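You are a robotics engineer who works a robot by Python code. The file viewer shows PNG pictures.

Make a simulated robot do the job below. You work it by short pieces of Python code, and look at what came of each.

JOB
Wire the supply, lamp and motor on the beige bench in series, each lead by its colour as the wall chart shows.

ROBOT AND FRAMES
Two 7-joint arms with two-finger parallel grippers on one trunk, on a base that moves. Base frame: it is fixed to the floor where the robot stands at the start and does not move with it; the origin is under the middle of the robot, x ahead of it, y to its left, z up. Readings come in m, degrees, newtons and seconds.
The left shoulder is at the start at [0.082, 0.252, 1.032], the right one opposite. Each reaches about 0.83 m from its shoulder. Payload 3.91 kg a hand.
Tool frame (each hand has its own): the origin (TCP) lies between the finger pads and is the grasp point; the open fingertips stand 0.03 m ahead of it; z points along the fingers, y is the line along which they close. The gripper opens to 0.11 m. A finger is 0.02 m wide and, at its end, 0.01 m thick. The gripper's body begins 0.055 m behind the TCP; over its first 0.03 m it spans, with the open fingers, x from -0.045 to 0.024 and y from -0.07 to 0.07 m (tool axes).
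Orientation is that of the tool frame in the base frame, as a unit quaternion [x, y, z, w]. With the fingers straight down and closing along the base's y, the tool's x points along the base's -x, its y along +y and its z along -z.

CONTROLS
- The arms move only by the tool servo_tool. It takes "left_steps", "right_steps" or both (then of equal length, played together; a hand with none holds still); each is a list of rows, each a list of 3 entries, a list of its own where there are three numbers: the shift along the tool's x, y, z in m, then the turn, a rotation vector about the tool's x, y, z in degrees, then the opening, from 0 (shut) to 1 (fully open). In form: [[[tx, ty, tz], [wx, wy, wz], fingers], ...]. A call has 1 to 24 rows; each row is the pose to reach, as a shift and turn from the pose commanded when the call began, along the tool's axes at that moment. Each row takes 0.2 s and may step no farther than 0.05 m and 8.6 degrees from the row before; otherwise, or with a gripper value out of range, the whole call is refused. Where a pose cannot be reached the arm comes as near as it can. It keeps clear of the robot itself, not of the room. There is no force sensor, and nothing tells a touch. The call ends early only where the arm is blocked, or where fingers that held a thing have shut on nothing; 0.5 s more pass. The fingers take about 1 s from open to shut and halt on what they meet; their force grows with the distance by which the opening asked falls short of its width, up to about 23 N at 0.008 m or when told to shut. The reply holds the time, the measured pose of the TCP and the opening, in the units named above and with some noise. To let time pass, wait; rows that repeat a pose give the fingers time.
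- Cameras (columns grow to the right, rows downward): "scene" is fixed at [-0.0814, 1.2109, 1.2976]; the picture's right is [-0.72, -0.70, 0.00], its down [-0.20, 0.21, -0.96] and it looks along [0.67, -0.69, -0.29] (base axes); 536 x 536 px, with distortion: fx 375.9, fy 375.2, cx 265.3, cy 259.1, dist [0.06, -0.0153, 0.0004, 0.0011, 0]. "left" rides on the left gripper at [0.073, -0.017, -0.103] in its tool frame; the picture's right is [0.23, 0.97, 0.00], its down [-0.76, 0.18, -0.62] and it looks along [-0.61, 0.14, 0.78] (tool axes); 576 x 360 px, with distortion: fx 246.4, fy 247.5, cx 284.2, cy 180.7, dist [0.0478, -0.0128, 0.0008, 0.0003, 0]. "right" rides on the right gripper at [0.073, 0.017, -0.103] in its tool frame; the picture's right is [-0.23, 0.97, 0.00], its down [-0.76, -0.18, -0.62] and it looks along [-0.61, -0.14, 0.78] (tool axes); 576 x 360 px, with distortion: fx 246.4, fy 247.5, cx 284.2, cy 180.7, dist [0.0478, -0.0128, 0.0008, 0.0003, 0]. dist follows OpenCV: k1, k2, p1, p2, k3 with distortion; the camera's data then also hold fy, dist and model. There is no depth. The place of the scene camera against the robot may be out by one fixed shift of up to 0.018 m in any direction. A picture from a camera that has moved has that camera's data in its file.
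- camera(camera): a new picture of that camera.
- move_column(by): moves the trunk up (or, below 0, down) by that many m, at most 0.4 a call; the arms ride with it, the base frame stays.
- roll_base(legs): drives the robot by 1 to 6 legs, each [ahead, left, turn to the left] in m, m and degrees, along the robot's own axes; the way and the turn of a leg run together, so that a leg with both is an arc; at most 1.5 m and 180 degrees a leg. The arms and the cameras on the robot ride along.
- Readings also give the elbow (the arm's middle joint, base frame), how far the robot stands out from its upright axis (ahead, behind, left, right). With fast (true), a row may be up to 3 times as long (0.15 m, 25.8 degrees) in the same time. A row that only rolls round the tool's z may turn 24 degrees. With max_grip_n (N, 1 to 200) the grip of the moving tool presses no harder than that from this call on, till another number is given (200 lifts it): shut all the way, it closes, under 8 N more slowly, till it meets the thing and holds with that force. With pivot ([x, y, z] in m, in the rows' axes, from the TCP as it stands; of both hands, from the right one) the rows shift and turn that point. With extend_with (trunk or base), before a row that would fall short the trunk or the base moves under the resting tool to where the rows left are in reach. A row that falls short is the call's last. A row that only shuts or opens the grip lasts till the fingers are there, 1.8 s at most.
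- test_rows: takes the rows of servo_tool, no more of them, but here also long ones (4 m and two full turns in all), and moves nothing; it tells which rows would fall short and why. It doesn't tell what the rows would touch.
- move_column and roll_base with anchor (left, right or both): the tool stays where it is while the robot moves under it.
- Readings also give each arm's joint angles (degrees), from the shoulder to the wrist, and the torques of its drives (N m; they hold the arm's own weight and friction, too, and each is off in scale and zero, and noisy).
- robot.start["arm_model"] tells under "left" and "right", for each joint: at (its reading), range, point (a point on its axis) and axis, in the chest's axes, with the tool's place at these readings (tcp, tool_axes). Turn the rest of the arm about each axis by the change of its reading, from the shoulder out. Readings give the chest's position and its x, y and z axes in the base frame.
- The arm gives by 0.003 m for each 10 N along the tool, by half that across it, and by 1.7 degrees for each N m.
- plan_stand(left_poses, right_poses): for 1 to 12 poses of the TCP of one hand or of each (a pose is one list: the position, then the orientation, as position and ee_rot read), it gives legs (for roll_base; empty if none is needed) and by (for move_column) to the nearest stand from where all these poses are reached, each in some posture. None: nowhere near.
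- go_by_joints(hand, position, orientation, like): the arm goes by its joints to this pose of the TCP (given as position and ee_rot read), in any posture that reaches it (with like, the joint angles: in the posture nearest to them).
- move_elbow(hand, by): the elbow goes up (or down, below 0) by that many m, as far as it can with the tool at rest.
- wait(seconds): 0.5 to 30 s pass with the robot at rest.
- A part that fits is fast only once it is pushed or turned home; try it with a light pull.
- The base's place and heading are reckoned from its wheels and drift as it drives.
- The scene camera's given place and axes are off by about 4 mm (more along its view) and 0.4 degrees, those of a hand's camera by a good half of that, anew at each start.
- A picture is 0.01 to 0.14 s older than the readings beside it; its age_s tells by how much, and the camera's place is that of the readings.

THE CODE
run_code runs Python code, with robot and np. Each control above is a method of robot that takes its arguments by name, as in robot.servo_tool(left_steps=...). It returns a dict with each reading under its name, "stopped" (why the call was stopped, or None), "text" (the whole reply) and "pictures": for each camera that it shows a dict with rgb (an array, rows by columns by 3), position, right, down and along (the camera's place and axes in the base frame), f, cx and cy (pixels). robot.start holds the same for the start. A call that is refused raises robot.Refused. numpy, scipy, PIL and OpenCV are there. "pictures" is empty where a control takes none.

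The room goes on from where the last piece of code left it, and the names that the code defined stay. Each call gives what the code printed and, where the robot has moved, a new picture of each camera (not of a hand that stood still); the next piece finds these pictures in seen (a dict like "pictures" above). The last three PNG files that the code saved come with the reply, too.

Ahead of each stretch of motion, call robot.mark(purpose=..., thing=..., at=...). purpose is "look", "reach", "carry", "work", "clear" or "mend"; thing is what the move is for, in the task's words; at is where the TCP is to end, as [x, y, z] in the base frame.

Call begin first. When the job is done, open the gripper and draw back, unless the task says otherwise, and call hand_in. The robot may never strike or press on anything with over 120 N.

Request:
begin()

```text
The code runs in /workdir/runs/start0.
t: 0.0
left_position: [0.4347, 0.5801, 1.0158]
left_ee_rot: [0.0, 1.0, 0.0, 0.0]
left_opening: 0.11
left_joint angles: [24.6, 111.1, 16.6, 85.1, 110.3, -97.8, 1.3]
left_joint torques: [8.88, 15.32, 7.47, -1.93, -0.07, 0.0, 0.02]
left_elbow: [0.1308, 0.5597, 1.1529]
right_position: [0.5673, -0.2492, 1.0392]
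right_ee_rot: [0.0, 1.0, 0.0, -0.001]
right_opening: 0.11
right_joint angles: [135.1, 37.4, -72.4, 81.7, -84.1, 115.2, -133.0]
right_joint torques: [18.07, -0.75, 7.1, 0.37, -0.03, 0.02, 0.03]
right_elbow: [0.3572, -0.4309, 1.0945]
trunk travel left (down, up): [-0.293, 0.222]
robot x, y, heading: [0.001, -0.0008, 0.1]
stands out: [0.62, 0.317, 0.651, 0.508]
chest position: [0.0653, -0.0005, 1.0422]
chest axes: [[0.8291, 0.0, -0.5591], [0.0, 1.0, 0.0], [0.5591, 0.0, 0.8291]]
at 0 s; pictures: scene, right, left
```

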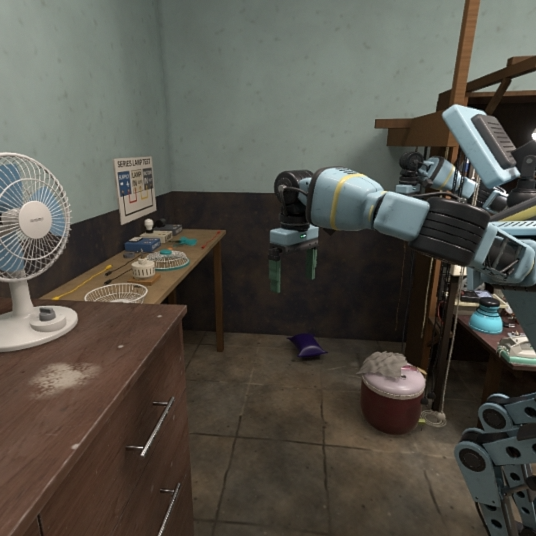

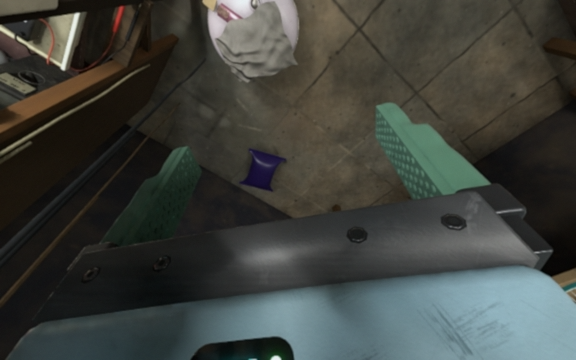

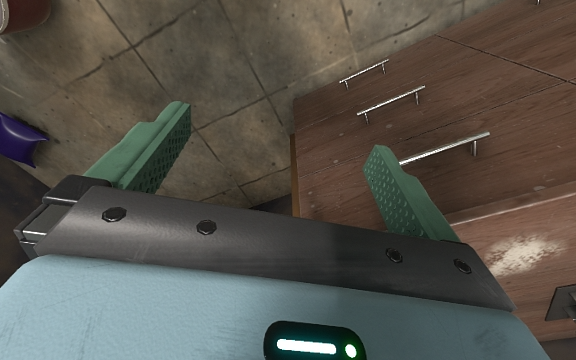

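```python
import cv2, json
from PIL import Image
print(robot.start.keys())
print(robot.start['text'])
print(json.dumps(robot.start['arm_model'],default=lambda o: np.array(o).tolist()))
P=robot.start['pictures']
for k,v in P.items():
    print(k,{a:(b if a!='rgb' else b.shape) for a,b in v.items()})
im=P['scene']['rgb']
Image.fromarray(im[140:330,30:250]).resize((1320,1140),Image.LANCZOS).save('a.png')
Image.fromarray(im).resize((1340,1340),Image.LANCZOS).save('b.png')
```

```text
dict_keys(['stopped', 'text', 't', 'left_position', 'left_ee_rot', 'left_opening', 'left_joint angles', 'left_joint torques', 'left_elbow', 'right_position', 'right_ee_rot', 'right_opening', 'right_joint angles', 'right_joint torques', 'right_elbow', 'trunk travel left (down, up)', 'robot x, y, heading', 'stands out', 'chest position', 'chest axes', 'pictures', 'arm_model'])
t: 0.0
left_position: [0.4347, 0.5801, 1.0158]
left_ee_rot: [0.0, 1.0, 0.0, 0.0]
left_opening: 0.11
left_joint angles: [24.6, 111.1, 16.6, 85.1, 110.3, -97.8, 1.3]
left_joint torques: [8.88, 15.32, 7.47, -1.93, -0.07, 0.0, 0.02]
left_elbow: [0.1308, 0.5597, 1.1529]
right_position: [0.5673, -0.2492, 1.0392]
right_ee_rot: [0.0, 1.0, 0.0, -0.001]
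right_opening: 0.11
right_joint angles: [135.1, 37.4, -72.4, 81.7, -84.1, 115.2, -133.0]
right_joint torques: [18.07, -0.75, 7.1, 0.37, -0.03, 0.02, 0.03]
right_elbow: [0.3572, -0.4309, 1.0945]
trunk travel left (down, up): [-0.293, 0.222]
robot x, y, heading: [0.001, -0.0008, 0.1]
stands out: [0.62, 0.317, 0.651, 0.508]
chest position: [0.0653, -0.0005, 1.0422]
chest axes: [[0.8291, 0.0, -0.5591], [0.0, 1.0, 0.0], [0.5591, 0.0, 0.8291]]
{"left": {"at": [24.62, 111.07, 16.6, 85.12, 110.34, -97.85, 1.33], "range": [[-66.0, 170.0], [-23.0, 147.0], [-147.0, 147.0], [2.0, 144.0], [-164.0, 164.0], [-115.0, 115.0], [-172.0, 172.0]], "point": [[0.02, 0.182, 0.0], [0.02, 0.252, 0.0], [0.005, 0.3452, 0.0326], [-0.007, 0.5595, 0.128], [0.0598, 0.5854, 0.2017], [0.2153, 0.5806, 0.3411], [0.2461, 0.5806, 0.2955]], "axis": [[0.0, -1.0, 0.0], [0.9091, 0.0, 0.4165], [0.1498, -0.9331, -0.3269], [0.6322, 0.3446, -0.694], [-0.7447, 0.023, -0.667], [-0.0192, -0.9997, -0.013], [-0.5592, 0.0, 0.829]], "slides": [false, false, false, false, false, false, false], "tcp": [0.3216, 0.5806, 0.1835], "tool_axes": [[-0.829, 0.0, -0.5592], [0.0, 1.0, 0.0], [0.5592, 0.0, -0.829]]}, "right": {"at": [135.11, 37.4, -72.43, 81.74, -84.15, 115.16, -132.98], "range": [[-66.0, 170.0], [-23.0, 147.0], [-147.0, 147.0], [2.0, 144.0], [-164.0, 164.0], [-115.0, 115.0], [-172.0, 172.0]], "point": [[0.02, -0.182, 0.0], [0.02, -0.252, 0.0], [0.076, -0.3126, 0.0562], [0.2124, -0.4314, 0.206], [0.2551, -0.3876, 0.2886], [0.3122, -0.2493, 0.4343], [0.343, -0.2493, 0.3888]], "axis": [[0.0, -1.0, 0.0], [0.7085, 0.0, -0.7058], [0.5606, -0.6074, 0.5628], [-0.8048, -0.2398, 0.5429], [0.2734, 0.6622, 0.6977], [-0.6062, 0.6818, -0.4096], [0.5598, -0.0001, -0.8286]], "slides": [false, false, false, false, false, false, false],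 "tcp": [0.4186, -0.2493, 0.2769], "tool_axes": [[-0.8286, 0.0001, -0.5598], [0.0001, 1.0, 0.0], [0.5598, -0.0001, -0.8286]]}}
scene {'position': array([-0.0814,  1.2109,  1.2976]), 'right': array([-0.7174, -0.6967,  0.    ]), 'down': array([-0.2041,  0.2101, -0.9561]), 'along': array([ 0.6661, -0.6859, -0.2929]), 'f': 375.9, 'cx': 265.3, 'cy': 259.1, 'fy': 375.2, 'dist': array([ 0.06  , -0.0153,  0.0004,  0.0011,  0.    ]), 'model': 'radial', 'age_s': 0.035, 'rgb': (536, 536, 3)}
right {'position': array([ 0.4924, -0.2326,  1.1405]), 'right': array([2.267e-01, 9.739e-01, 3.000e-04]), 'down': array([ 0.7609, -0.1773,  0.6241]), 'along': array([ 0.6079, -0.1413, -0.7814]), 'f': 246.4, 'cx': 284.2, 'cy': 180.7, 'fy': 247.5, 'dist': array([ 0.0478, -0.0128,  0.0008,  0.0003,  0.    ]), 'model': 'radial', 'age_s': 0.043, 'rgb': (360, 576, 3)}
left {'position': array([0.3618, 0.5635, 1.1183]), 'right': array([-2.270e-01,  9.738e-01,  1.000e-04]), 'down': array([0.7622, 0.1776, 0.6225]), 'along': array([ 0.6062,  0.1414, -0.7826]), 'f': 246.4, 'cx': 284.2, 'cy': 180.7, 'fy': 247.5, 'dist': array([ 0.0478, -0.0128,  0.0008,  0.0003,  0.    ]), 'model': 'radial', 'age_s': 0.035, 'rgb': (360, 576, 3)}
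at 0 s; pictures: a.png, b.png
```

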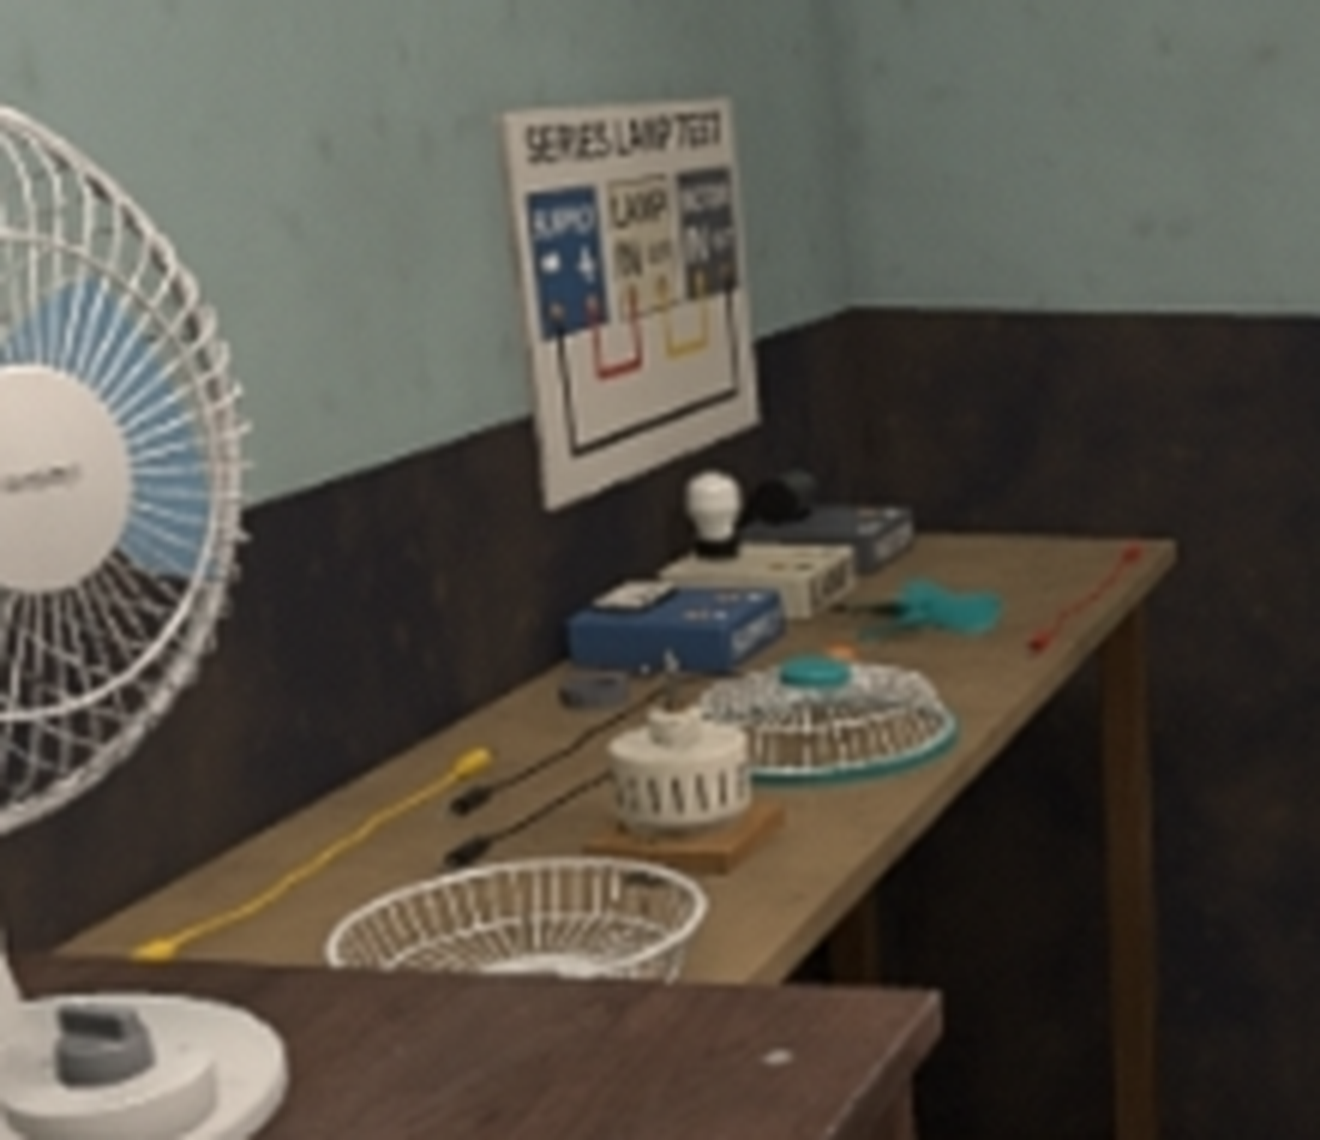

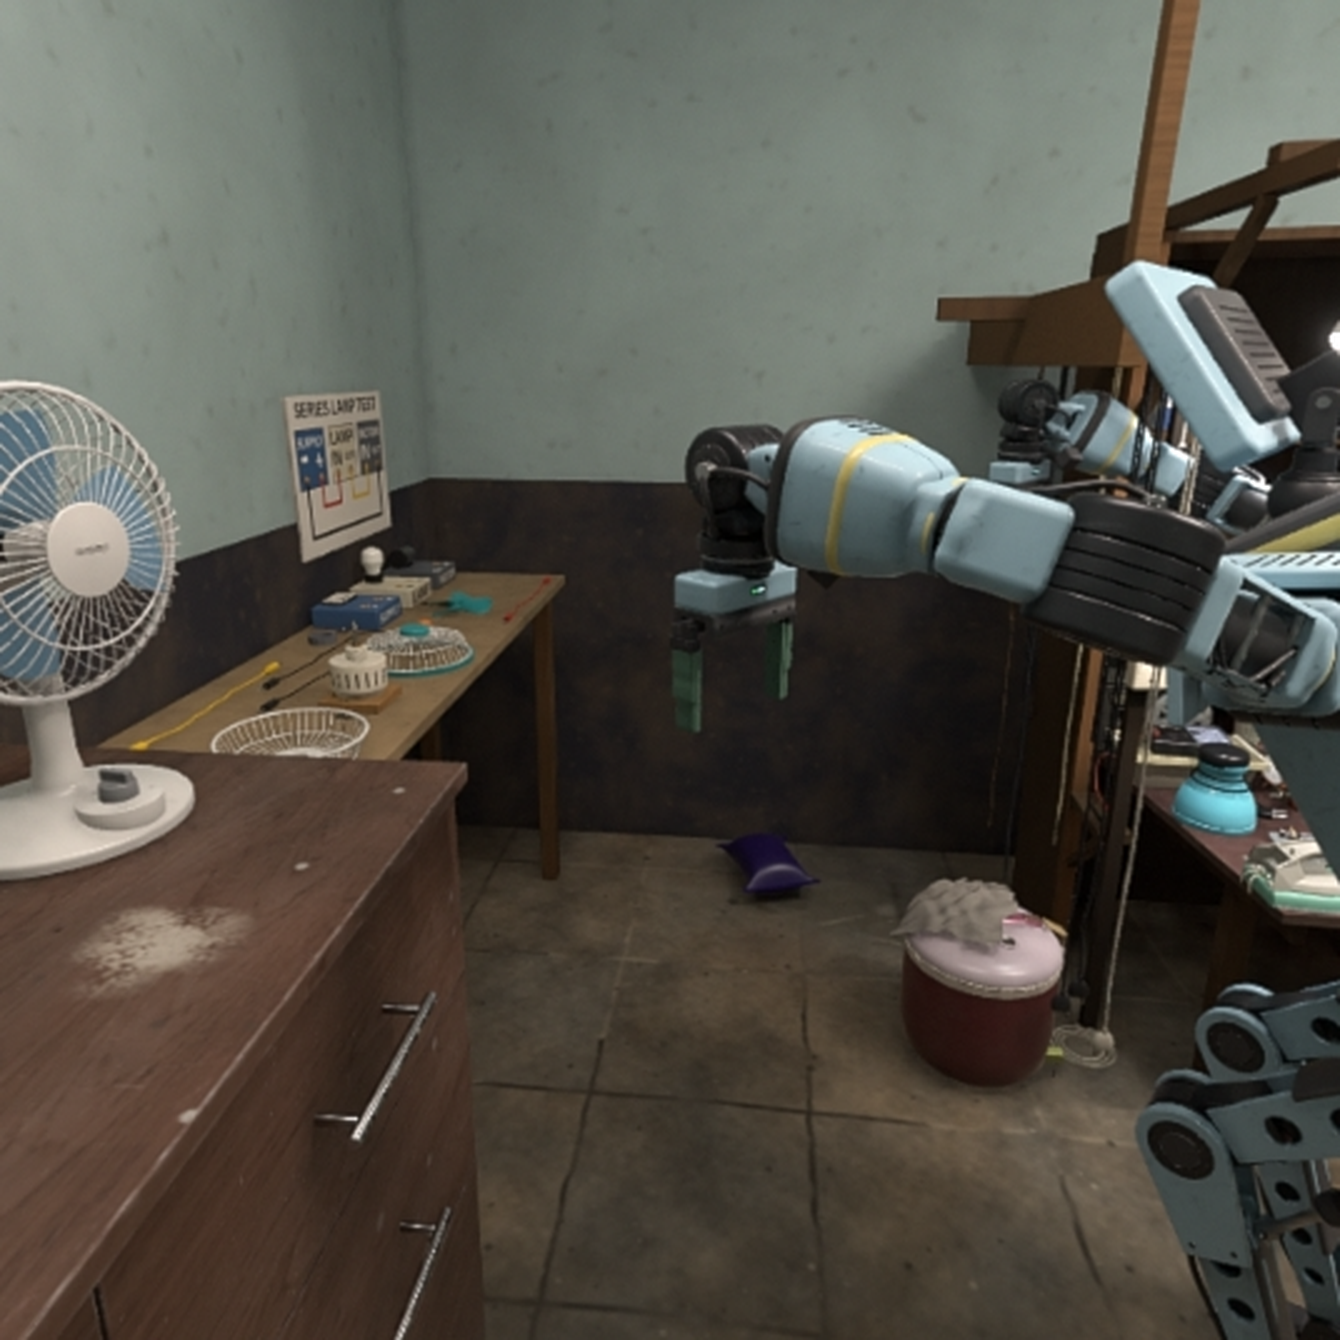

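```python
from scipy.spatial.transform import Rotation as Rot
np.set_printoptions(precision=4,suppress=True,linewidth=150)
def K(c): return np.array([[c['f'],0,c['cx']],[0,c.get('fy',c['f']),c['cy']],[0,0,1.]])
def ray(c,u,v):
    p=cv2.undistortPoints(np.array([[[u,v]]],float),K(c),np.array(c['dist'],float))[0,0]
    d=p[0]*np.array(c['right'])+p[1]*np.array(c['down'])+np.array(c['along'])
    return np.array(c['position']),d/np.linalg.norm(d)
def onz(c,u,v,z):
    o,d=ray(c,u,v); return o+d*(z-o[2])/d[2]
def proj(c,X):
    X=np.atleast_2d(np.array(X,float))
    R=np.array([c['right'],c['down'],c['along']])
    Y=(X-np.array(c['position']))@R.T
    uv,_=cv2.projectPoints(Y,np.zeros(3),np.zeros(3),K(c),np.array(c['dist'],float))
    return uv[:,0,:]
def tri(obs):
    A=np.zeros((3,3));b=np.zeros(3);rs=[]
    for c,u,v in obs:
        o,d=ray(c,u,v);M=np.eye(3)-np.outer(d,d);A+=M;b+=M@o;rs.append((o,M))
    X=np.linalg.solve(A,b)
    return X,[round(float(np.linalg.norm(M@(X-o))),4) for o,M in rs]
S0=P['scene'];R0=P['right'];L0=P['left']
for n,(u,v) in dict(leg=(551,878),wallfloor1=(470,826),wallfloor2=(1000,853),pot=(985,1082),cush=(770,880),tile1=(593,1093),tile2=(810,1112),tile3=(540,1300),tile4=(803,970),tile5=(622,958),post=(1095,1030)).items():
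    print(n,onz(S0,u/2.5,v/2.5,0))
for z in (0.7,0.75,0.8,0.85,0.9):
    print(z,'corner',onz(S0,565/2.5,577/2.5,z),'edge',onz(S0,395/2.5,758/2.5,z),'cab',onz(S0,466/2.5,765/2.5,z),onz(S0,40/2.5,1300/2.5,z))
print(tri([(S0,770/2.5,862/2.5),(R0,262,168),(L0,15,138)]))
print(tri([(S0,160/2.5,945/2.5),(L0,520,253)]))
print(onz(R0,547,47,0))
```

```text
leg [ 1.6475 -0.1485  0.    ]
wallfloor1 [ 2.0396 -0.1679  0.    ]
wallfloor2 [ 0.8734 -1.0927  0.    ]
pot [ 0.5118 -0.2599  0.    ]
cush [ 1.2316 -0.5394  0.    ]
tile1 [1.0108 0.2723 0.    ]
tile2 [0.6992 0.0303 0.    ]
tile3 [0.7732 0.5849 0.    ]
tile4 [ 0.9485 -0.2932  0.    ]
tile5 [ 1.2662 -0.0426  0.    ]
post [ 0.423  -0.5503  0.    ]
0.7 corner [ 1.9657 -0.4911  0.7   ] edge [1.168  0.5266 0.7   ] cab [1.0656 0.4655 0.7   ] [0.5519 1.1467 0.7   ]
0.75 corner [ 1.7944 -0.3487  0.75  ] edge [1.0635 0.5839 0.75  ] cab [0.9697 0.5279 0.75  ] [0.499  1.1521 0.75  ]
0.8 corner [ 1.6231 -0.2063  0.8   ] edge [0.9589 0.6411 0.8   ] cab [0.8737 0.5902 0.8   ] [0.446  1.1574 0.8   ]
0.85 corner [ 1.4519 -0.0639  0.85  ] edge [0.8544 0.6984 0.85  ] cab [0.7777 0.6526 0.85  ] [0.393  1.1628 0.85  ]
0.9 corner [1.2806 0.0785 0.9   ] edge [0.7499 0.7556 0.9   ] cab [0.6818 0.715  0.9   ] [0.34   1.1682 0.9   ]
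(array([ 1.2186, -0.5238,  0.0632]), [0.0026, 0.0001, 0.0027])
(array([0.6234, 1.0262, 0.8664]), [0.0059, 0.0059])
[0.9508 0.746  0.    ]
at 0 s; pictures: none, as the robot has not moved
```

```python
TH=np.radians(38.3)
RW=Rot.from_euler('z',TH).as_matrix()   # room->base
def W(u,v=None,z=None):
    p=np.array(u,float) if v is None else np.array([u,v,z],float)
    return p@RW.T
def Rm(p): return np.array(p,float)@RW
def ortho(c,z,U,V,res,grid=0.1):
    us=np.arange(U[1],U[0],-res);vs=np.arange(V[1],V[0],-res)
    UU,VV=np.meshgrid(us,vs,indexing='ij')
    X=W(np.stack([UU.ravel(),VV.ravel(),np.full(UU.size,z)],1))
    R=np.array([c['right'],c['down'],c['along']]);Y=(X-c['position'])@R.T
    x=Y[:,0]/Y[:,2];y=Y[:,1]/Y[:,2];r2=x*x+y*y;k1,k2,p1,p2,_=c['dist']
    f=1+k1*r2+k2*r2*r2
    px=(x*f+2*p1*x*y+p2*(r2+2*x*x))*c['f']+c['cx'];py=(y*f+p1*(r2+2*y*y)+2*p2*x*y)*c['fy']+c['cy']
    bad=(Y[:,2]<0.01)|(r2>2.5);px[bad]=-9;py[bad]=-9
    im=cv2.remap(np.ascontiguousarray(c['rgb']),px.reshape(UU.shape).astype(np.float32),py.reshape(UU.shape).astype(np.float32),cv2.INTER_CUBIC)
    ov=im.copy()
    for u in np.arange(np.ceil(U[0]/grid)*grid,U[1],grid):
        r=int(round((U[1]-u)/res));cv2.line(ov,(0,r),(im.shape[1],r),(0,255,255),1);
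    for v in np.arange(np.ceil(V[0]/grid)*grid,V[1],grid):
        r=int(round((V[1]-v)/res));cv2.line(ov,(r,0),(r,im.shape[0]),(0,255,255),1)
    im=cv2.addWeighted(im,0.75,ov,0.25,0)
    for u in np.arange(np.ceil(U[0]/grid)*grid,U[1],grid):
        cv2.putText(im,'%.2f'%u,(2,int((U[1]-u)/res)-2),0,0.4,(255,255,0),1)
    for v in np.arange(np.ceil(V[0]/grid)*grid,V[1],grid):
        cv2.putText(im,'%.2f'%v,(int((V[1]-v)/res)+2,12),0,0.4,(255,255,0),1)
    return im
def save(im,n): Image.fromarray(im).save(n)
def bright(im,g=0.6): return (255*(im/255.)**g).astype(np.uint8)
def avgpic(cam,n=6):
    cs=[robot.camera(camera=cam)['pictures'][cam] for i in range(n)]
    c=dict(cs[-1]);c['rgb']=np.mean([x['rgb'].astype(float) for x in cs],0).round().astype(np.uint8)
    for k in ('position','right','down','along'): c[k]=np.mean([x[k] for x in cs],0)
    return c
S0=avgpic('scene',8)
save(bright(ortho(S0,0,(-0.4,1.8),(-1.5,0.6),0.002,0.2)),'a.png')
save(bright(ortho(S0,0.78,(1.0,1.9),(-1.4,0.2),0.00125),0.8),'b.png')
save(bright(ortho(R0,0,(-0.4,1.8),(-1.5,0.6),0.002,0.2)),'c.png')
```

```text
at 0 s; pictures: a.png, b.png, c.png
```

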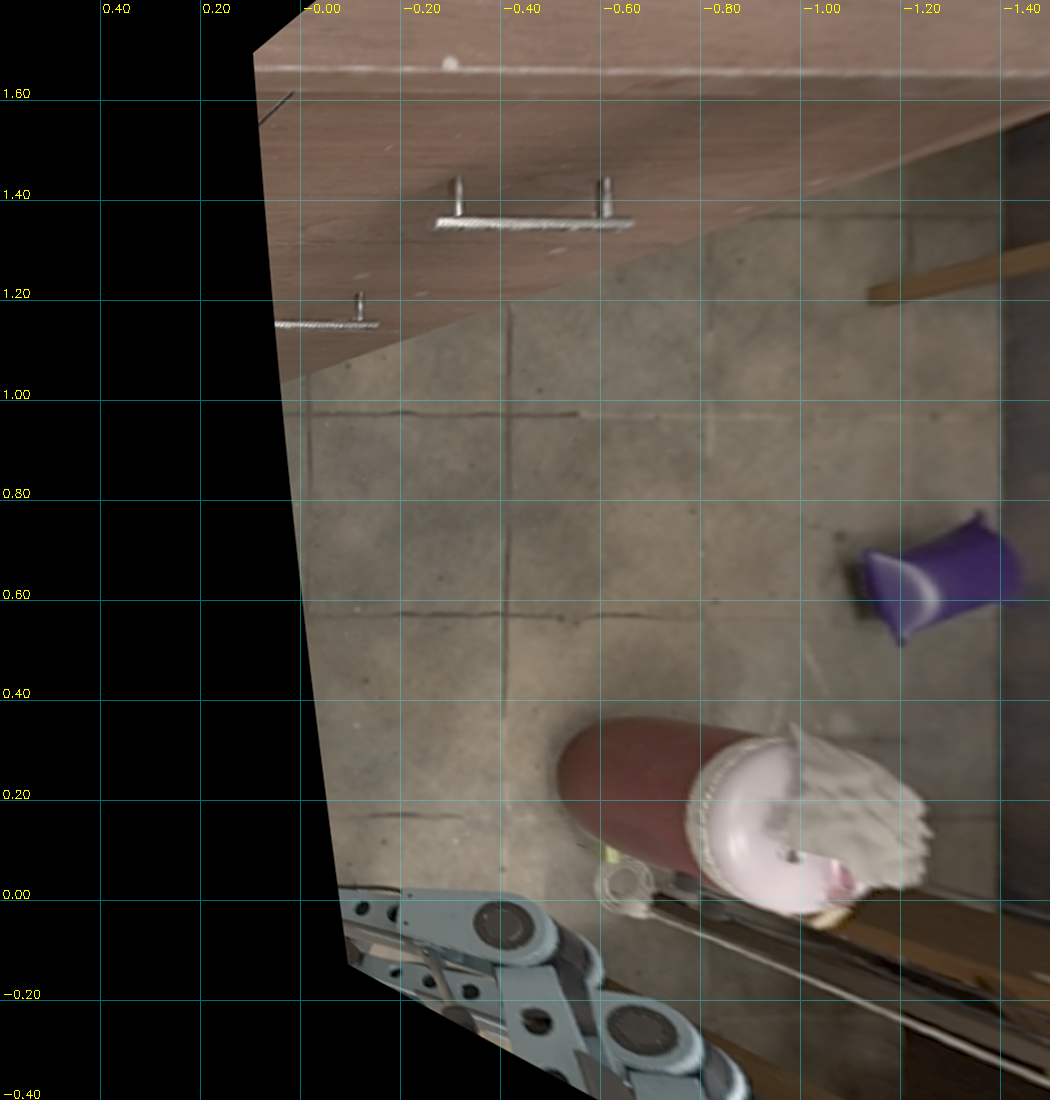

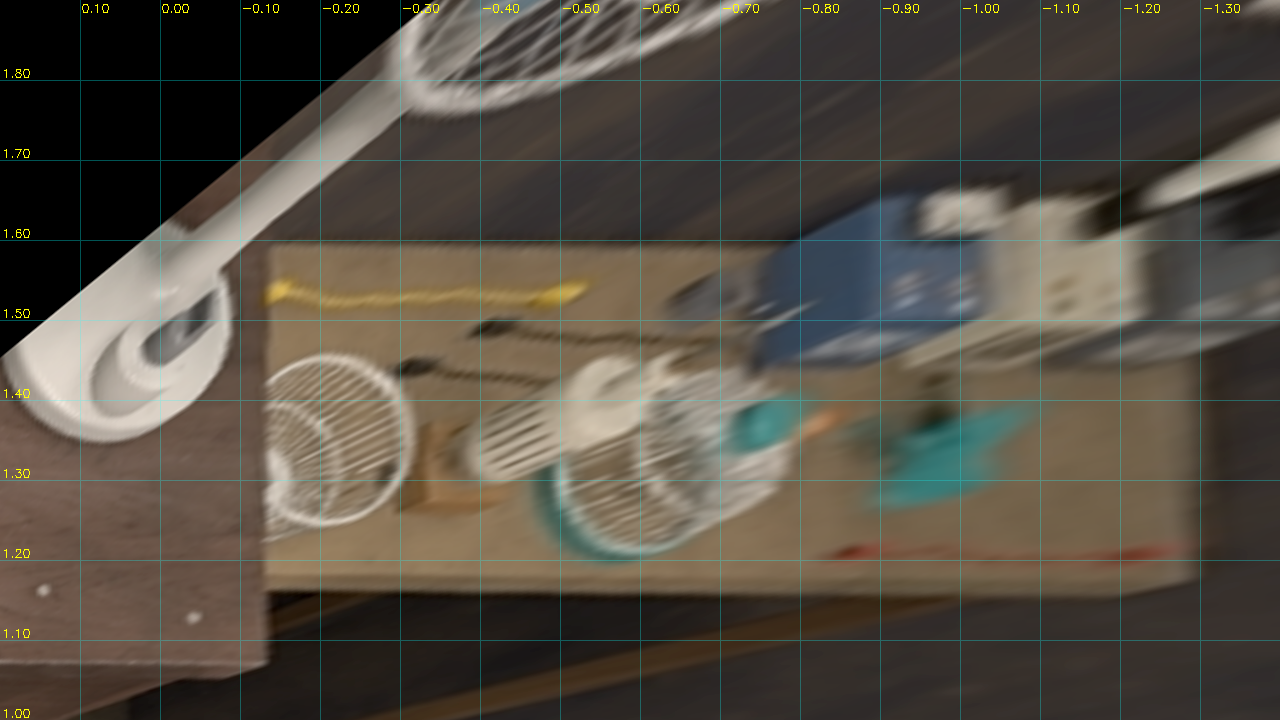

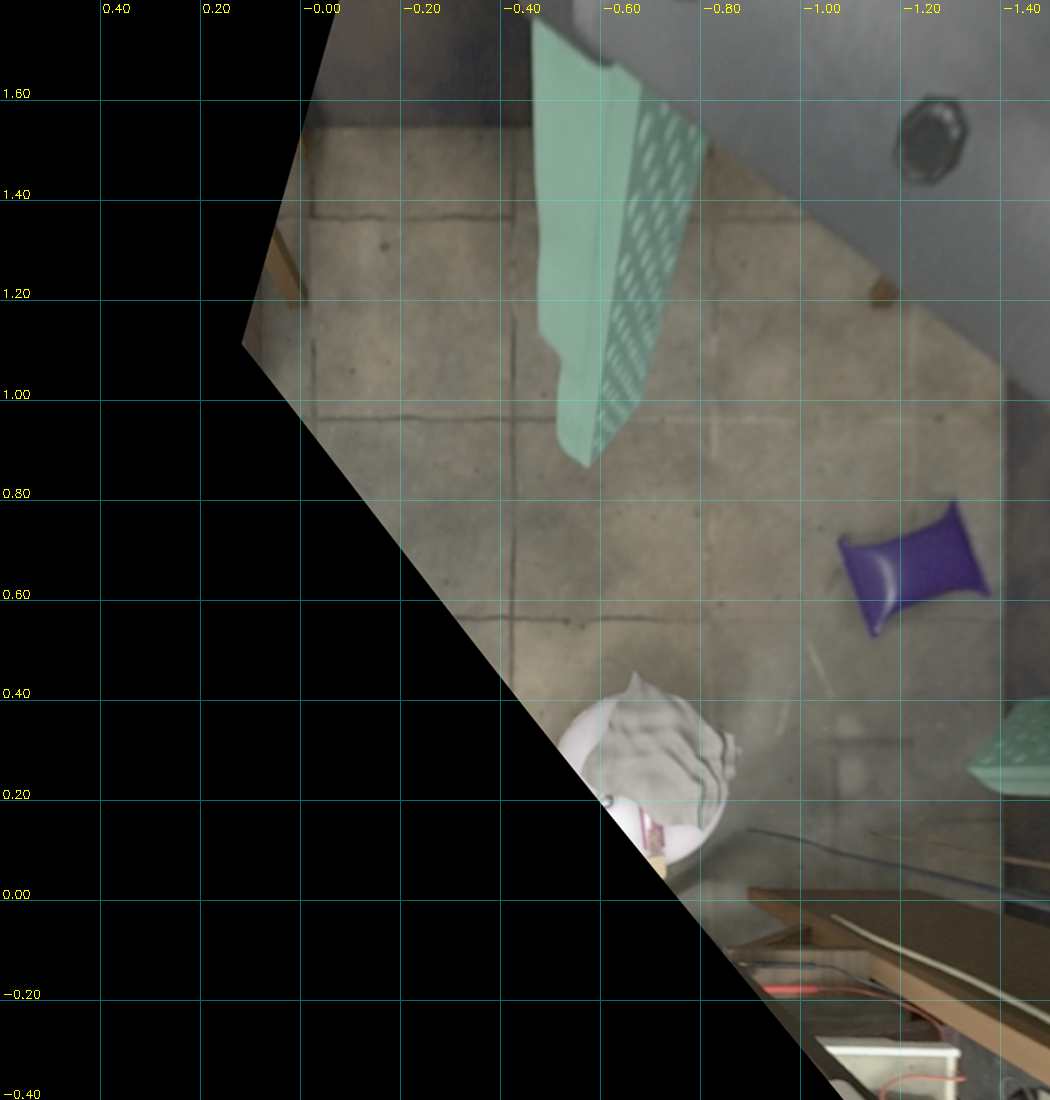

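```python
from scipy.spatial.transform import Slerp
from scipy.optimize import least_squares
AM=robot.start['arm_model']
last=robot.start
def fk_chest(h,q,full=False):
    m=AM[h];R=np.eye(3);t=np.zeros(3);pts=[]
    for i in range(7):
        a=np.array(m['axis'][i]);a=a/np.linalg.norm(a);p=np.array(m['point'][i])
        pts.append(R@p+t)
        Ri=Rot.from_rotvec(a*np.radians(q[i]-m['at'][i])).as_matrix()
        t=R@(p-Ri@p)+t;R=R@Ri
    Ta=Rot.from_matrix(np.array(m['tool_axes']).T).as_matrix()
    if full: return R@np.array(m['tcp'])+t,R@Ta,np.array(pts)
    return R@np.array(m['tcp'])+t,R@Ta
Cp=np.array(last['chest position']);CR=np.array(last['chest axes']).T
for h in ('left','right'):
    p,R,pts=fk_chest(h,last[h+'_joint angles'],True);print(CR@p+Cp,'\n',CR@R,'\n',pts@CR.T+Cp)
def ony(c,u,v,y):
    o,d=ray(c,u,v); return o+d*(y-o[1])/d[1]
print('knee',ony(S0,1140/2.5,1140/2.5,0.1),'head',ony(S0,1108/2.5,285/2.5,0.08),'belly',ony(S0,1335/2.5,880/2.5,0.1),ony(S0,1180/2.5,725/2.5,0.0))
fb=onz(S0,55/2.5,785/2.5,0.89);print('fan stem',Rm(fb))
o=S0['position'];D=(fb-o)[:2]@S0['along'][:2]
for u,v in [(178,550),(90,550),(20,380)]:
    o,d=ray(S0,u/2.5,v/2.5)
    for dd in (D,D-0.08): print(Rm(o+d*dd/(d[:2]@S0['along'][:2])))
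def onU(c,u,v,U):
    o,d=ray(c,u,v);o=Rm(o);d=Rm(d); return o+d*(U-o[0])/d[0]
for u,v in [(285,397),(380,391),(305,560),(391,527)]: print('chart',onU(S0,u/2.5,v/2.5,1.55))
Image.fromarray(S0['rgb'][150:230,105:165]).resize((900,1200),Image.BICUBIC).save('a.png')
```

```text
[0.4347 0.5803 1.0146] 
 [[-1.      0.0002  0.0008]
 [ 0.0002  1.      0.0011]
 [-0.0008  0.0011 -1.    ]] 
 [[0.0819 0.1815 1.031 ]
 [0.0819 0.2515 1.031 ]
 [0.0877 0.3447 1.0665]
 [0.1311 0.5589 1.1524]
 [0.2277 0.5848 1.1761]
 [0.4346 0.5801 1.2047]
 [0.4347 0.5801 1.1497]]
[ 0.5671 -0.2499  1.0378] 
 [[-1.     -0.0001 -0.0002]
 [-0.0001  1.      0.0006]
 [ 0.0002  0.0006 -1.    ]] 
 [[ 0.0819 -0.1825  1.031 ]
 [ 0.0819 -0.2525  1.031 ]
 [ 0.1597 -0.3131  1.0463]
 [ 0.3566 -0.4319  1.0942]
 [ 0.4382 -0.3882  1.1388]
 [ 0.5671 -0.25    1.2278]
 [ 0.5671 -0.25    1.1729]]
knee [0.1694 0.1    0.3569] head [0.3456 0.08   1.37  ] belly [0.0372 0.1    0.7786] [0.2224 0.     0.8687]
fan stem [1.3736 0.1996 0.89  ]
[1.2209 0.1839 1.1266]
[1.1693 0.2627 1.1431]
[1.2993 0.1919 1.1262]
[1.2402 0.27   1.1427]
[1.3305 0.1951 1.2754]
[1.2683 0.2729 1.2775]
chart [ 1.55   -0.6992  1.2284]
chart [ 1.55   -1.1396  1.2262]
chart [ 1.55   -0.7003  0.9281]
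chart [ 1.55   -1.1315  0.9187]
at 0 s; pictures: a.png
```

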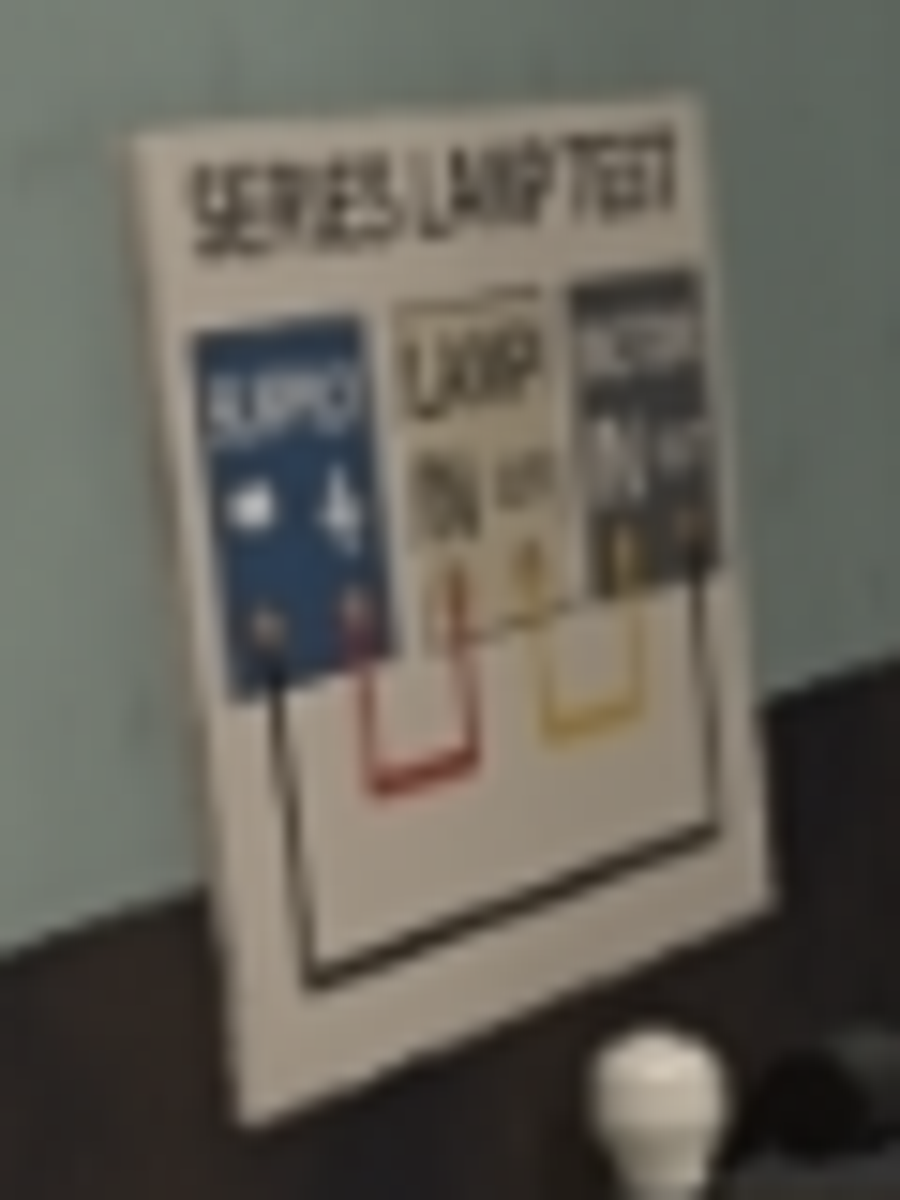

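```python
CMD={}
def upd(r,reset=()):
    global last
    last=r
    for h in reset:
        CMD[h]=[np.array(r[h+'_position'],float),Rot.from_quat(r[h+'_ee_rot']).as_matrix(),CMD[h][2] if h in CMD else 1.0]
    return r
upd(robot.start,('left','right'))
def meas(h,r=None):
    r=r or last
    return np.array(r[h+'_position'],float),Rot.from_quat(r[h+'_ee_rot']).as_matrix()
def ang(A,B): return np.degrees(Rot.from_matrix(A.T@B).magnitude())
def path(h,wps,v=0.04,w=7.5,n=None,start=None):
    # wps: list of (pos,R,open) in base frame; returns sampled poses with eased ends and rounded corners
    pts=[tuple(start or CMD[h])]
    for p,R,g in wps: pts.append((pts[-1][0] if p is None else np.array(p,float),pts[-1][1] if R is None else R,pts[-1][2] if g is None else g))
    c=np.array([0]+[max(np.linalg.norm(b[0]-a[0])/v,ang(a[1],b[1])/w,1e-3) for a,b in zip(pts,pts[1:])]).cumsum()
    N=n or (int(np.ceil(c[-1]))+ (1 if c[-1]>2 else 0))
    st=np.ones(N)
    if N>3: st[0]=st[-1]=0.5
    s=np.minimum(st.cumsum()/st.sum()*c[-1],c[-1])
    sl=Slerp(c,Rot.from_matrix([p[1] for p in pts]))
    Pp=np.array([p[0] for p in pts]);G=[p[2] for p in pts]
    return [(np.array([np.interp(x,c,Pp[:,k]) for k in range(3)]),sl(x).as_matrix(),float(np.interp(x,c,G))) for x in s]
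def rows(h,poses):
    p0,R0_,_=CMD[h]
    return [[(R0_.T@(p-p0)).tolist(),np.degrees(Rot.from_matrix(R0_.T@R).as_rotvec()).tolist(),float(np.clip(g,0,1))] for p,R,g in poses]
def status(hs=('left','right')):
    for h in hs:
        p,R=meas(h)
        print(h,'room',Rm(p),'err mm',(Rm(p-CMD[h][0])*1000).round(1),'deg %.1f'%ang(R,CMD[h][1]),'open',last[h+'_opening'],'q',last[h+'_joint angles'],'elbow',Rm(last[h+'_elbow']).round(3))
    print('t',last['t'],'stopped',last['stopped'],'chest',Rm(last['chest position']))
def play(show=True,kw={},**ps):
    n=len(next(iter(ps.values())));nc=int(np.ceil(n/24));k=int(np.ceil(n/nc))
    for i in range(0,n,k):
        r=robot.servo_tool(**{h+'_steps':rows(h,p[i:i+k]) for h,p in ps.items()},**kw)
        upd(r)
        for h,p in ps.items(): CMD[h]=list(p[i:i+k][-1])
        bad=r['stopped'] or any(np.linalg.norm(meas(h)[0]-CMD[h][0])>0.012 or ang(meas(h)[1],CMD[h][1])>5 for h in ps)
        if bad:
            print('!!',r['text']);status(ps.keys());upd(r,ps.keys());return False
    if show: status(ps.keys())
    return True
def test(**ps):
    sub={}
    for h,p in ps.items():
        idx=np.unique(np.linspace(0,len(p)-1,min(24,len(p))).round().astype(int))
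        sub[h+'_steps']=rows(h,[p[i] for i in idx])
    r=robot.test_rows(**sub);print(r['text']);return r
def leg(a,b):
    # a,b: (U,V,heading deg) in the room
    th=np.radians(b[2]-a[2]);c,s=np.cos(np.radians(a[2])),np.sin(np.radians(a[2]))
    d=np.array([[c,s],[-s,c]])@(np.array(b[:2])-np.array(a[:2]))
    if abs(th)>1e-6:
        Vm=np.array([[np.sin(th),np.cos(th)-1],[1-np.cos(th),np.sin(th)]])/th;d=np.linalg.solve(Vm,d)
    return [float(d[0]),float(d[1]),float(np.degrees(th))]
def base():
    x,y,hd=last['robot x, y, heading'];p=Rm([x,y,0]);return (p[0],p[1],hd-38.3)
Rdown=np.diag([-1.,1,-1])
Rl=Rot.from_euler('y',-8,degrees=True).as_matrix()@Rdown
pl=path('left',[([0.50,0.22,1.03],Rl,1.0)],v=0.048)
test(left=pl)
legs=[leg(base(),(0.62,-0.14,-22)),leg((0.62,-0.14,-22),(0.78,-0.36,-10)),leg((0.78,-0.36,-10),(0.83,-0.62,0))];print(legs)
robot.mark(purpose='reach',thing='leads on the beige bench',at=W(1.33,-0.40,1.03).tolist())
if play(left=pl):
    r=robot.roll_base(legs=legs);upd(r,('left','right'));print(r['text']);print(base());status()
```

```text
every row is in reach
[[0.6077521059292218, 0.19138677905218837, 16.199999999999996], [0.214834528427793, -0.16768190114540182, 12.000000000000002], [0.07256229186551245, -0.254976337135863, 10.0]]
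left room [ 0.526  -0.1388  1.0295] err mm [-2.7 -1.5 -0.5] deg 0.3 open 0.11 q [-3.6, 141.0, 53.7, 106.0, 121.2, -77.8, 52.7] elbow [0.481 0.186 1.238]
t 2.3 stopped None chest [ 0.051  -0.0408  1.0425]
t: 10.2
left_position: [1.3009, 0.4758, 1.0289]
left_ee_rot: [-0.317, 0.946, 0.021, 0.066]
left_opening: 0.11
left_joint angles: [-3.5, 140.9, 53.7, 106.0, 121.2, -77.7, 52.6]
left_joint torques: [13.51, 3.5, 6.86, -3.47, -0.18, 0.16, -0.02]
left_elbow: [0.9799, 0.5141, 1.2415]
right_position: [1.6354, 0.1426, 1.0393]
right_ee_rot: [-0.316, 0.949, 0.0, 0.0]
right_opening: 0.11
right_joint angles: [135.1, 37.4, -72.4, 81.8, -84.2, 115.1, -133.0]
right_joint torques: [17.69, -0.59, 7.09, 0.78, -0.03, 0.02, 0.06]
right_elbow: [1.5797, -0.1291, 1.0949]
trunk travel left (down, up): [-0.293, 0.221]
robot x, y, heading: [1.0342, 0.0007, 36.8]
stands out: [0.62, 0.317, 0.522, 0.508]
chest position: [1.0858, 0.0417, 1.0429]
chest axes: [[0.6638, 0.4973, -0.5587], [-0.5997, 0.8002, -0.0003], [0.4469, 0.3352, 0.8294]]
(np.float64(0.812049567727571), np.float64(-0.6404261312231607), -1.5)
left room [ 1.3158 -0.4329  1.0289] err mm [0. 0. 0.] deg 0.0 open 0.11 q [-3.5, 140.9, 53.7, 106.0, 121.2, -77.7, 52.6] elbow [ 1.088 -0.204  1.242]
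right room [ 1.3718 -0.9017  1.0393] err mm [0. 0. 0.] deg 0.0 open 0.11 q [135.1, 37.4, -72.4, 81.8, -84.2, 115.1, -133.0] elbow [ 1.16  -1.08   1.095]
t 10.2 stopped None chest [ 0.878  -0.6402  1.0429]
at 10 s; pictures: scene, right, left
```

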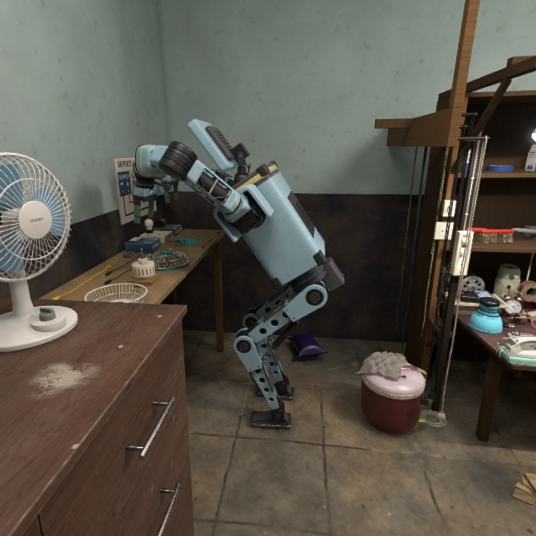

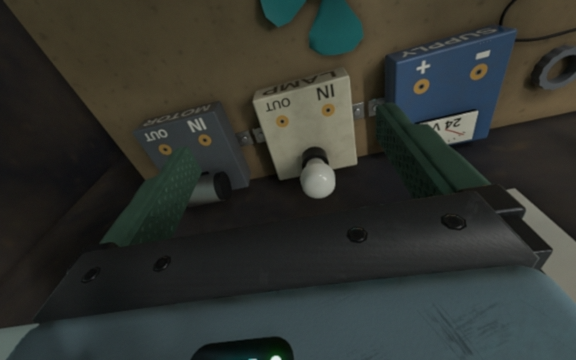

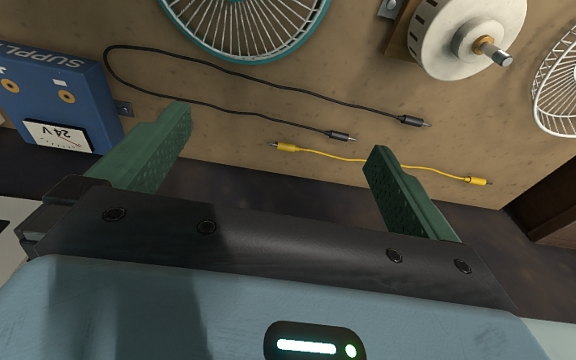

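```python
R1=avgpic('right');L1=avgpic('left');S1=avgpic('scene')
def crop(c,x0,y0,x1,y1,s,g=0.8,pts=None,step=10):
    im=bright(c['rgb'][y0:y1,x0:x1],g)
    im=cv2.resize(im,None,fx=s,fy=s,interpolation=cv2.INTER_CUBIC)
    for x in range(-(-x0//step)*step,x1,step):
        X=int((x-x0+0.5)*s);cv2.line(im,(X,0),(X,6),(0,255,255),1);cv2.putText(im,str(x),(X-10,17),0,0.35,(0,255,255),1)
    for y in range(-(-y0//step)*step,y1,step):
        Y=int((y-y0+0.5)*s);cv2.line(im,(0,Y),(6,Y),(0,255,255),1);cv2.putText(im,str(y),(8,Y+4),0,0.35,(0,255,255),1)
    if pts is not None:
        for u,v in proj(c,pts): cv2.circle(im,(int((u-x0+0.5)*s),int((v-y0+0.5)*s)),2,(255,0,255),-1)
    return im
save(crop(R1,120,10,576,210,3,step=20),'a.png')
save(crop(L1,0,20,300,200,4,step=20),'b.png')
save(crop(L1,260,90,510,210,6),'c.png')
```

```text
at 10 s; pictures: a.png, b.png, c.png
```

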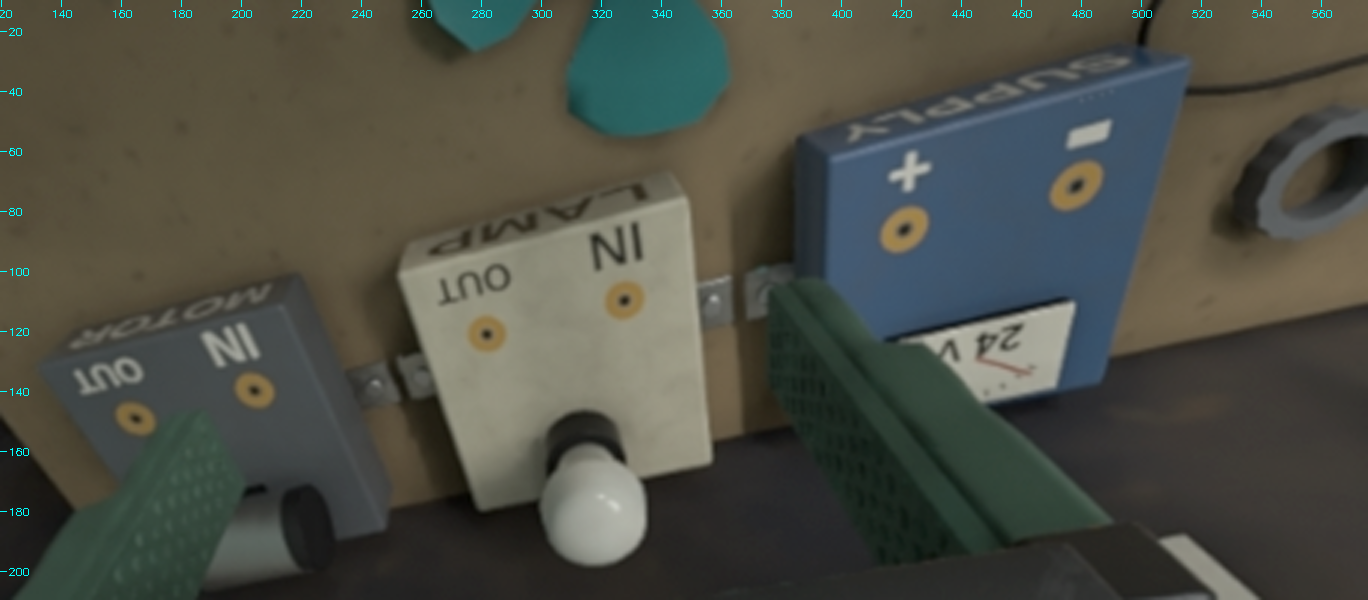

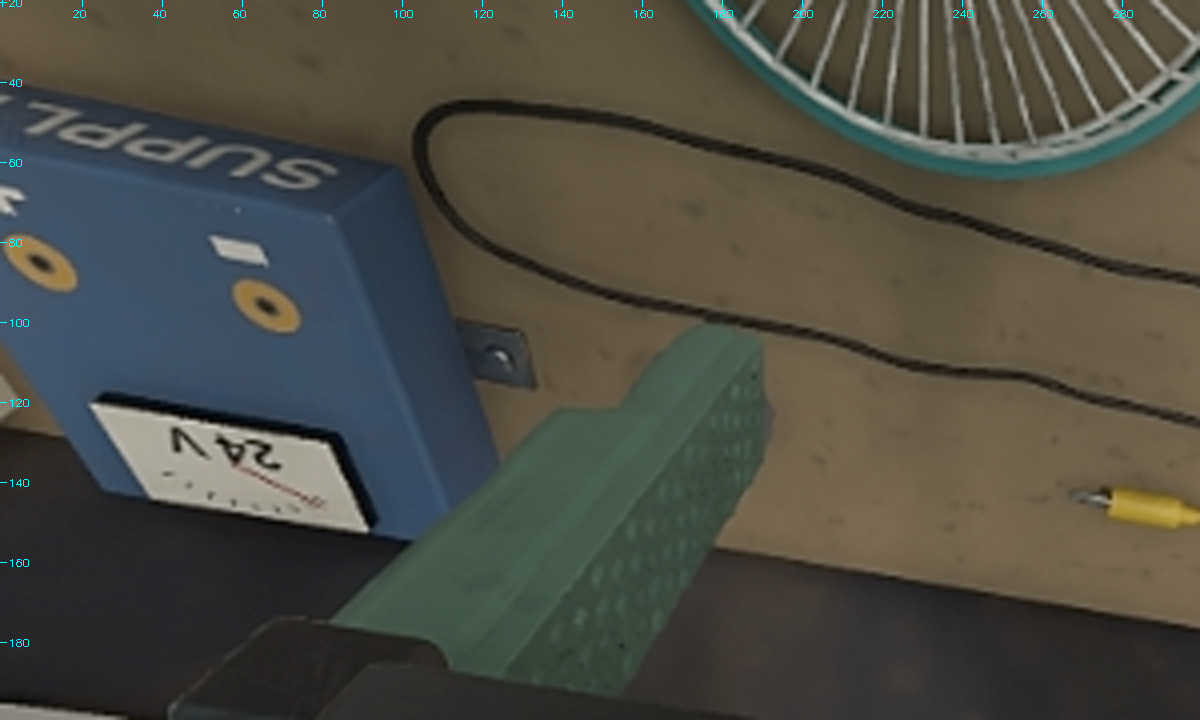

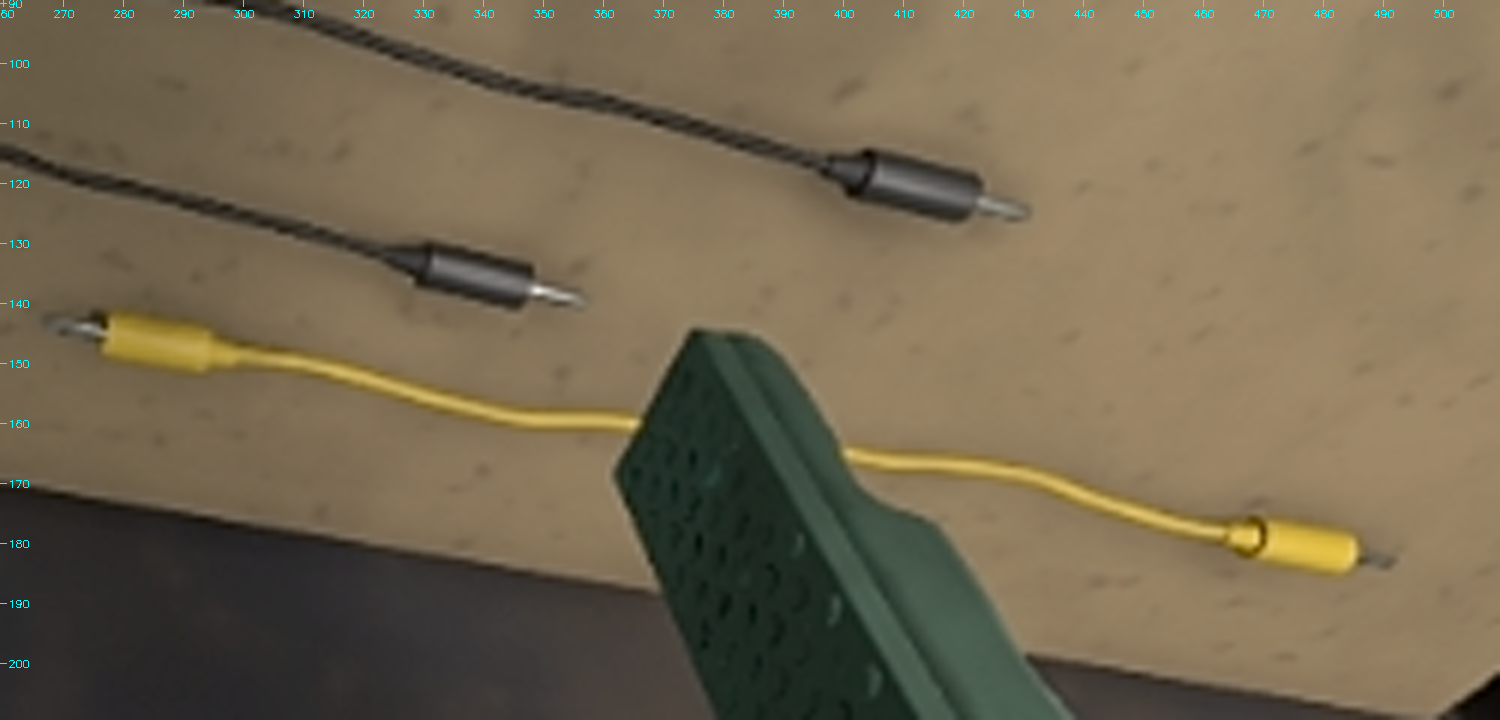

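```python
def px(x0,y0,s): return lambda X,Y:(X/s-0.5+x0,Y/s-0.5+y0)
a=px(120,10,3);b=px(0,20,4);c_=px(260,90,6)
def T(*obs):
    X,e=tri([(c,)+tuple(p) for c,p in obs]);return Rm(X),e
print('-',T((R1,a(1077,186)),(L1,b(267,306))))
print('+',T((R1,a(904,230)),(L1,b(41,263))))
print('corner',T((R1,a(1191,58)),(L1,b(336,220))))
print('corner bottom',T((R1,a(1130,44)),(L1,b(400,165))))
print('corner back',T((R1,a(1102,381)),(L1,b(466,546))))
zs=0.84
for n,p in dict(m=(1077,186),p=(904,230),li=(625,300),lo=(487,334),mi=(254,391),mo=(136,418),c1=(1191,58),c2=(832,160),c3=(688,195),c4=(399,273),c5=(712,463),c6=(478,511),c7=(291,303),c8=(40,368)).items():
    print(n,Rm(onz(R1,*a(*p),zs)))
for n,p in dict(y1tip=(42,320),y1f=(105,334),y1b=(212,350),y1c=(238,354),y2tip=(1397,562),y2f=(1352,555),y2b=(1250,537),b1tip=(587,302),b1f=(528,288),b1b=(425,264),b1c=(385,256),b2tip=(1032,214),b2f=(974,199),b2b=(865,173),b2c=(822,163),w1=(160,319),w2=(153,365),edge1=(20,487),edge2=(1440,712)).items():
    print(n,Rm(onz(L1,*c_(*p),0.807)))
save(bright(ortho(L1,0.803,(1.25,1.65),(-0.85,0.1),0.00065,0.05),0.8),'a.png')
save(bright(ortho(R1,0.84,(1.25,1.65),(-1.25,-0.5),0.00055,0.05),0.7),'b.png')
save(bright(ortho(S0,0.80,(1.05,1.7),(-1.3,0.1),0.001),0.8),'c.png')
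```

```text
- (array([ 1.4347, -0.6891,  0.838 ]), [0.0004, 0.0004])
+ (array([ 1.435 , -0.7494,  0.8378]), [0.0003, 0.0003])
corner (array([ 1.4013, -0.6597,  0.8357]), [0.0002, 0.0002])
corner bottom (array([ 1.4   , -0.6589,  0.8018]), [0.0012, 0.0012])
corner back (array([ 1.5286, -0.659 ,  0.8358]), [0.0006, 0.0006])
m [ 1.4343 -0.6902  0.84  ]
p [ 1.4343 -0.7503  0.84  ]
li [ 1.4341 -0.8595  0.84  ]
lo [ 1.434  -0.9195  0.84  ]
mi [ 1.4342 -1.0296  0.84  ]
mo [ 1.4337 -1.0887  0.84  ]
c1 [ 1.3997 -0.6629  0.84  ]
c2 [ 1.4006 -0.778   0.84  ]
c3 [ 1.399  -0.8304  0.84  ]
c4 [ 1.3992 -0.9476  0.84  ]
c5 [ 1.5272 -0.8303  0.84  ]
c6 [ 1.5271 -0.9492  0.84  ]
c7 [ 1.4    -0.9958  0.84  ]
c8 [ 1.4006 -1.1152  0.84  ]
y1tip [ 1.4722 -0.4367  0.807 ]
y1f [ 1.473  -0.4196  0.807 ]
y1b [ 1.4717 -0.3906  0.807 ]
y1c [ 1.4715 -0.3835  0.807 ]
y2tip [ 1.4712 -0.0381  0.807 ]
y2f [ 1.4715 -0.052   0.807 ]
y2b [ 1.4716 -0.084   0.807 ]
b1tip [ 1.4349 -0.3003  0.807 ]
b1f [ 1.4341 -0.3166  0.807 ]
b1b [ 1.4329 -0.3445  0.807 ]
b1c [ 1.4328 -0.3551  0.807 ]
b2tip [ 1.388 -0.209  0.807]
b2f [ 1.3871 -0.2245  0.807 ]
b2b [ 1.3861 -0.2528  0.807 ]
b2c [ 1.3857 -0.2639  0.807 ]
w1 [ 1.4648 -0.4063  0.807 ]
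w2 [ 1.4804 -0.405   0.807 ]
edge1 [ 1.5343 -0.4339  0.807 ]
edge2 [1.5273 0.0272 0.807 ]
at 10 s; pictures: a.png, b.png, c.png
```

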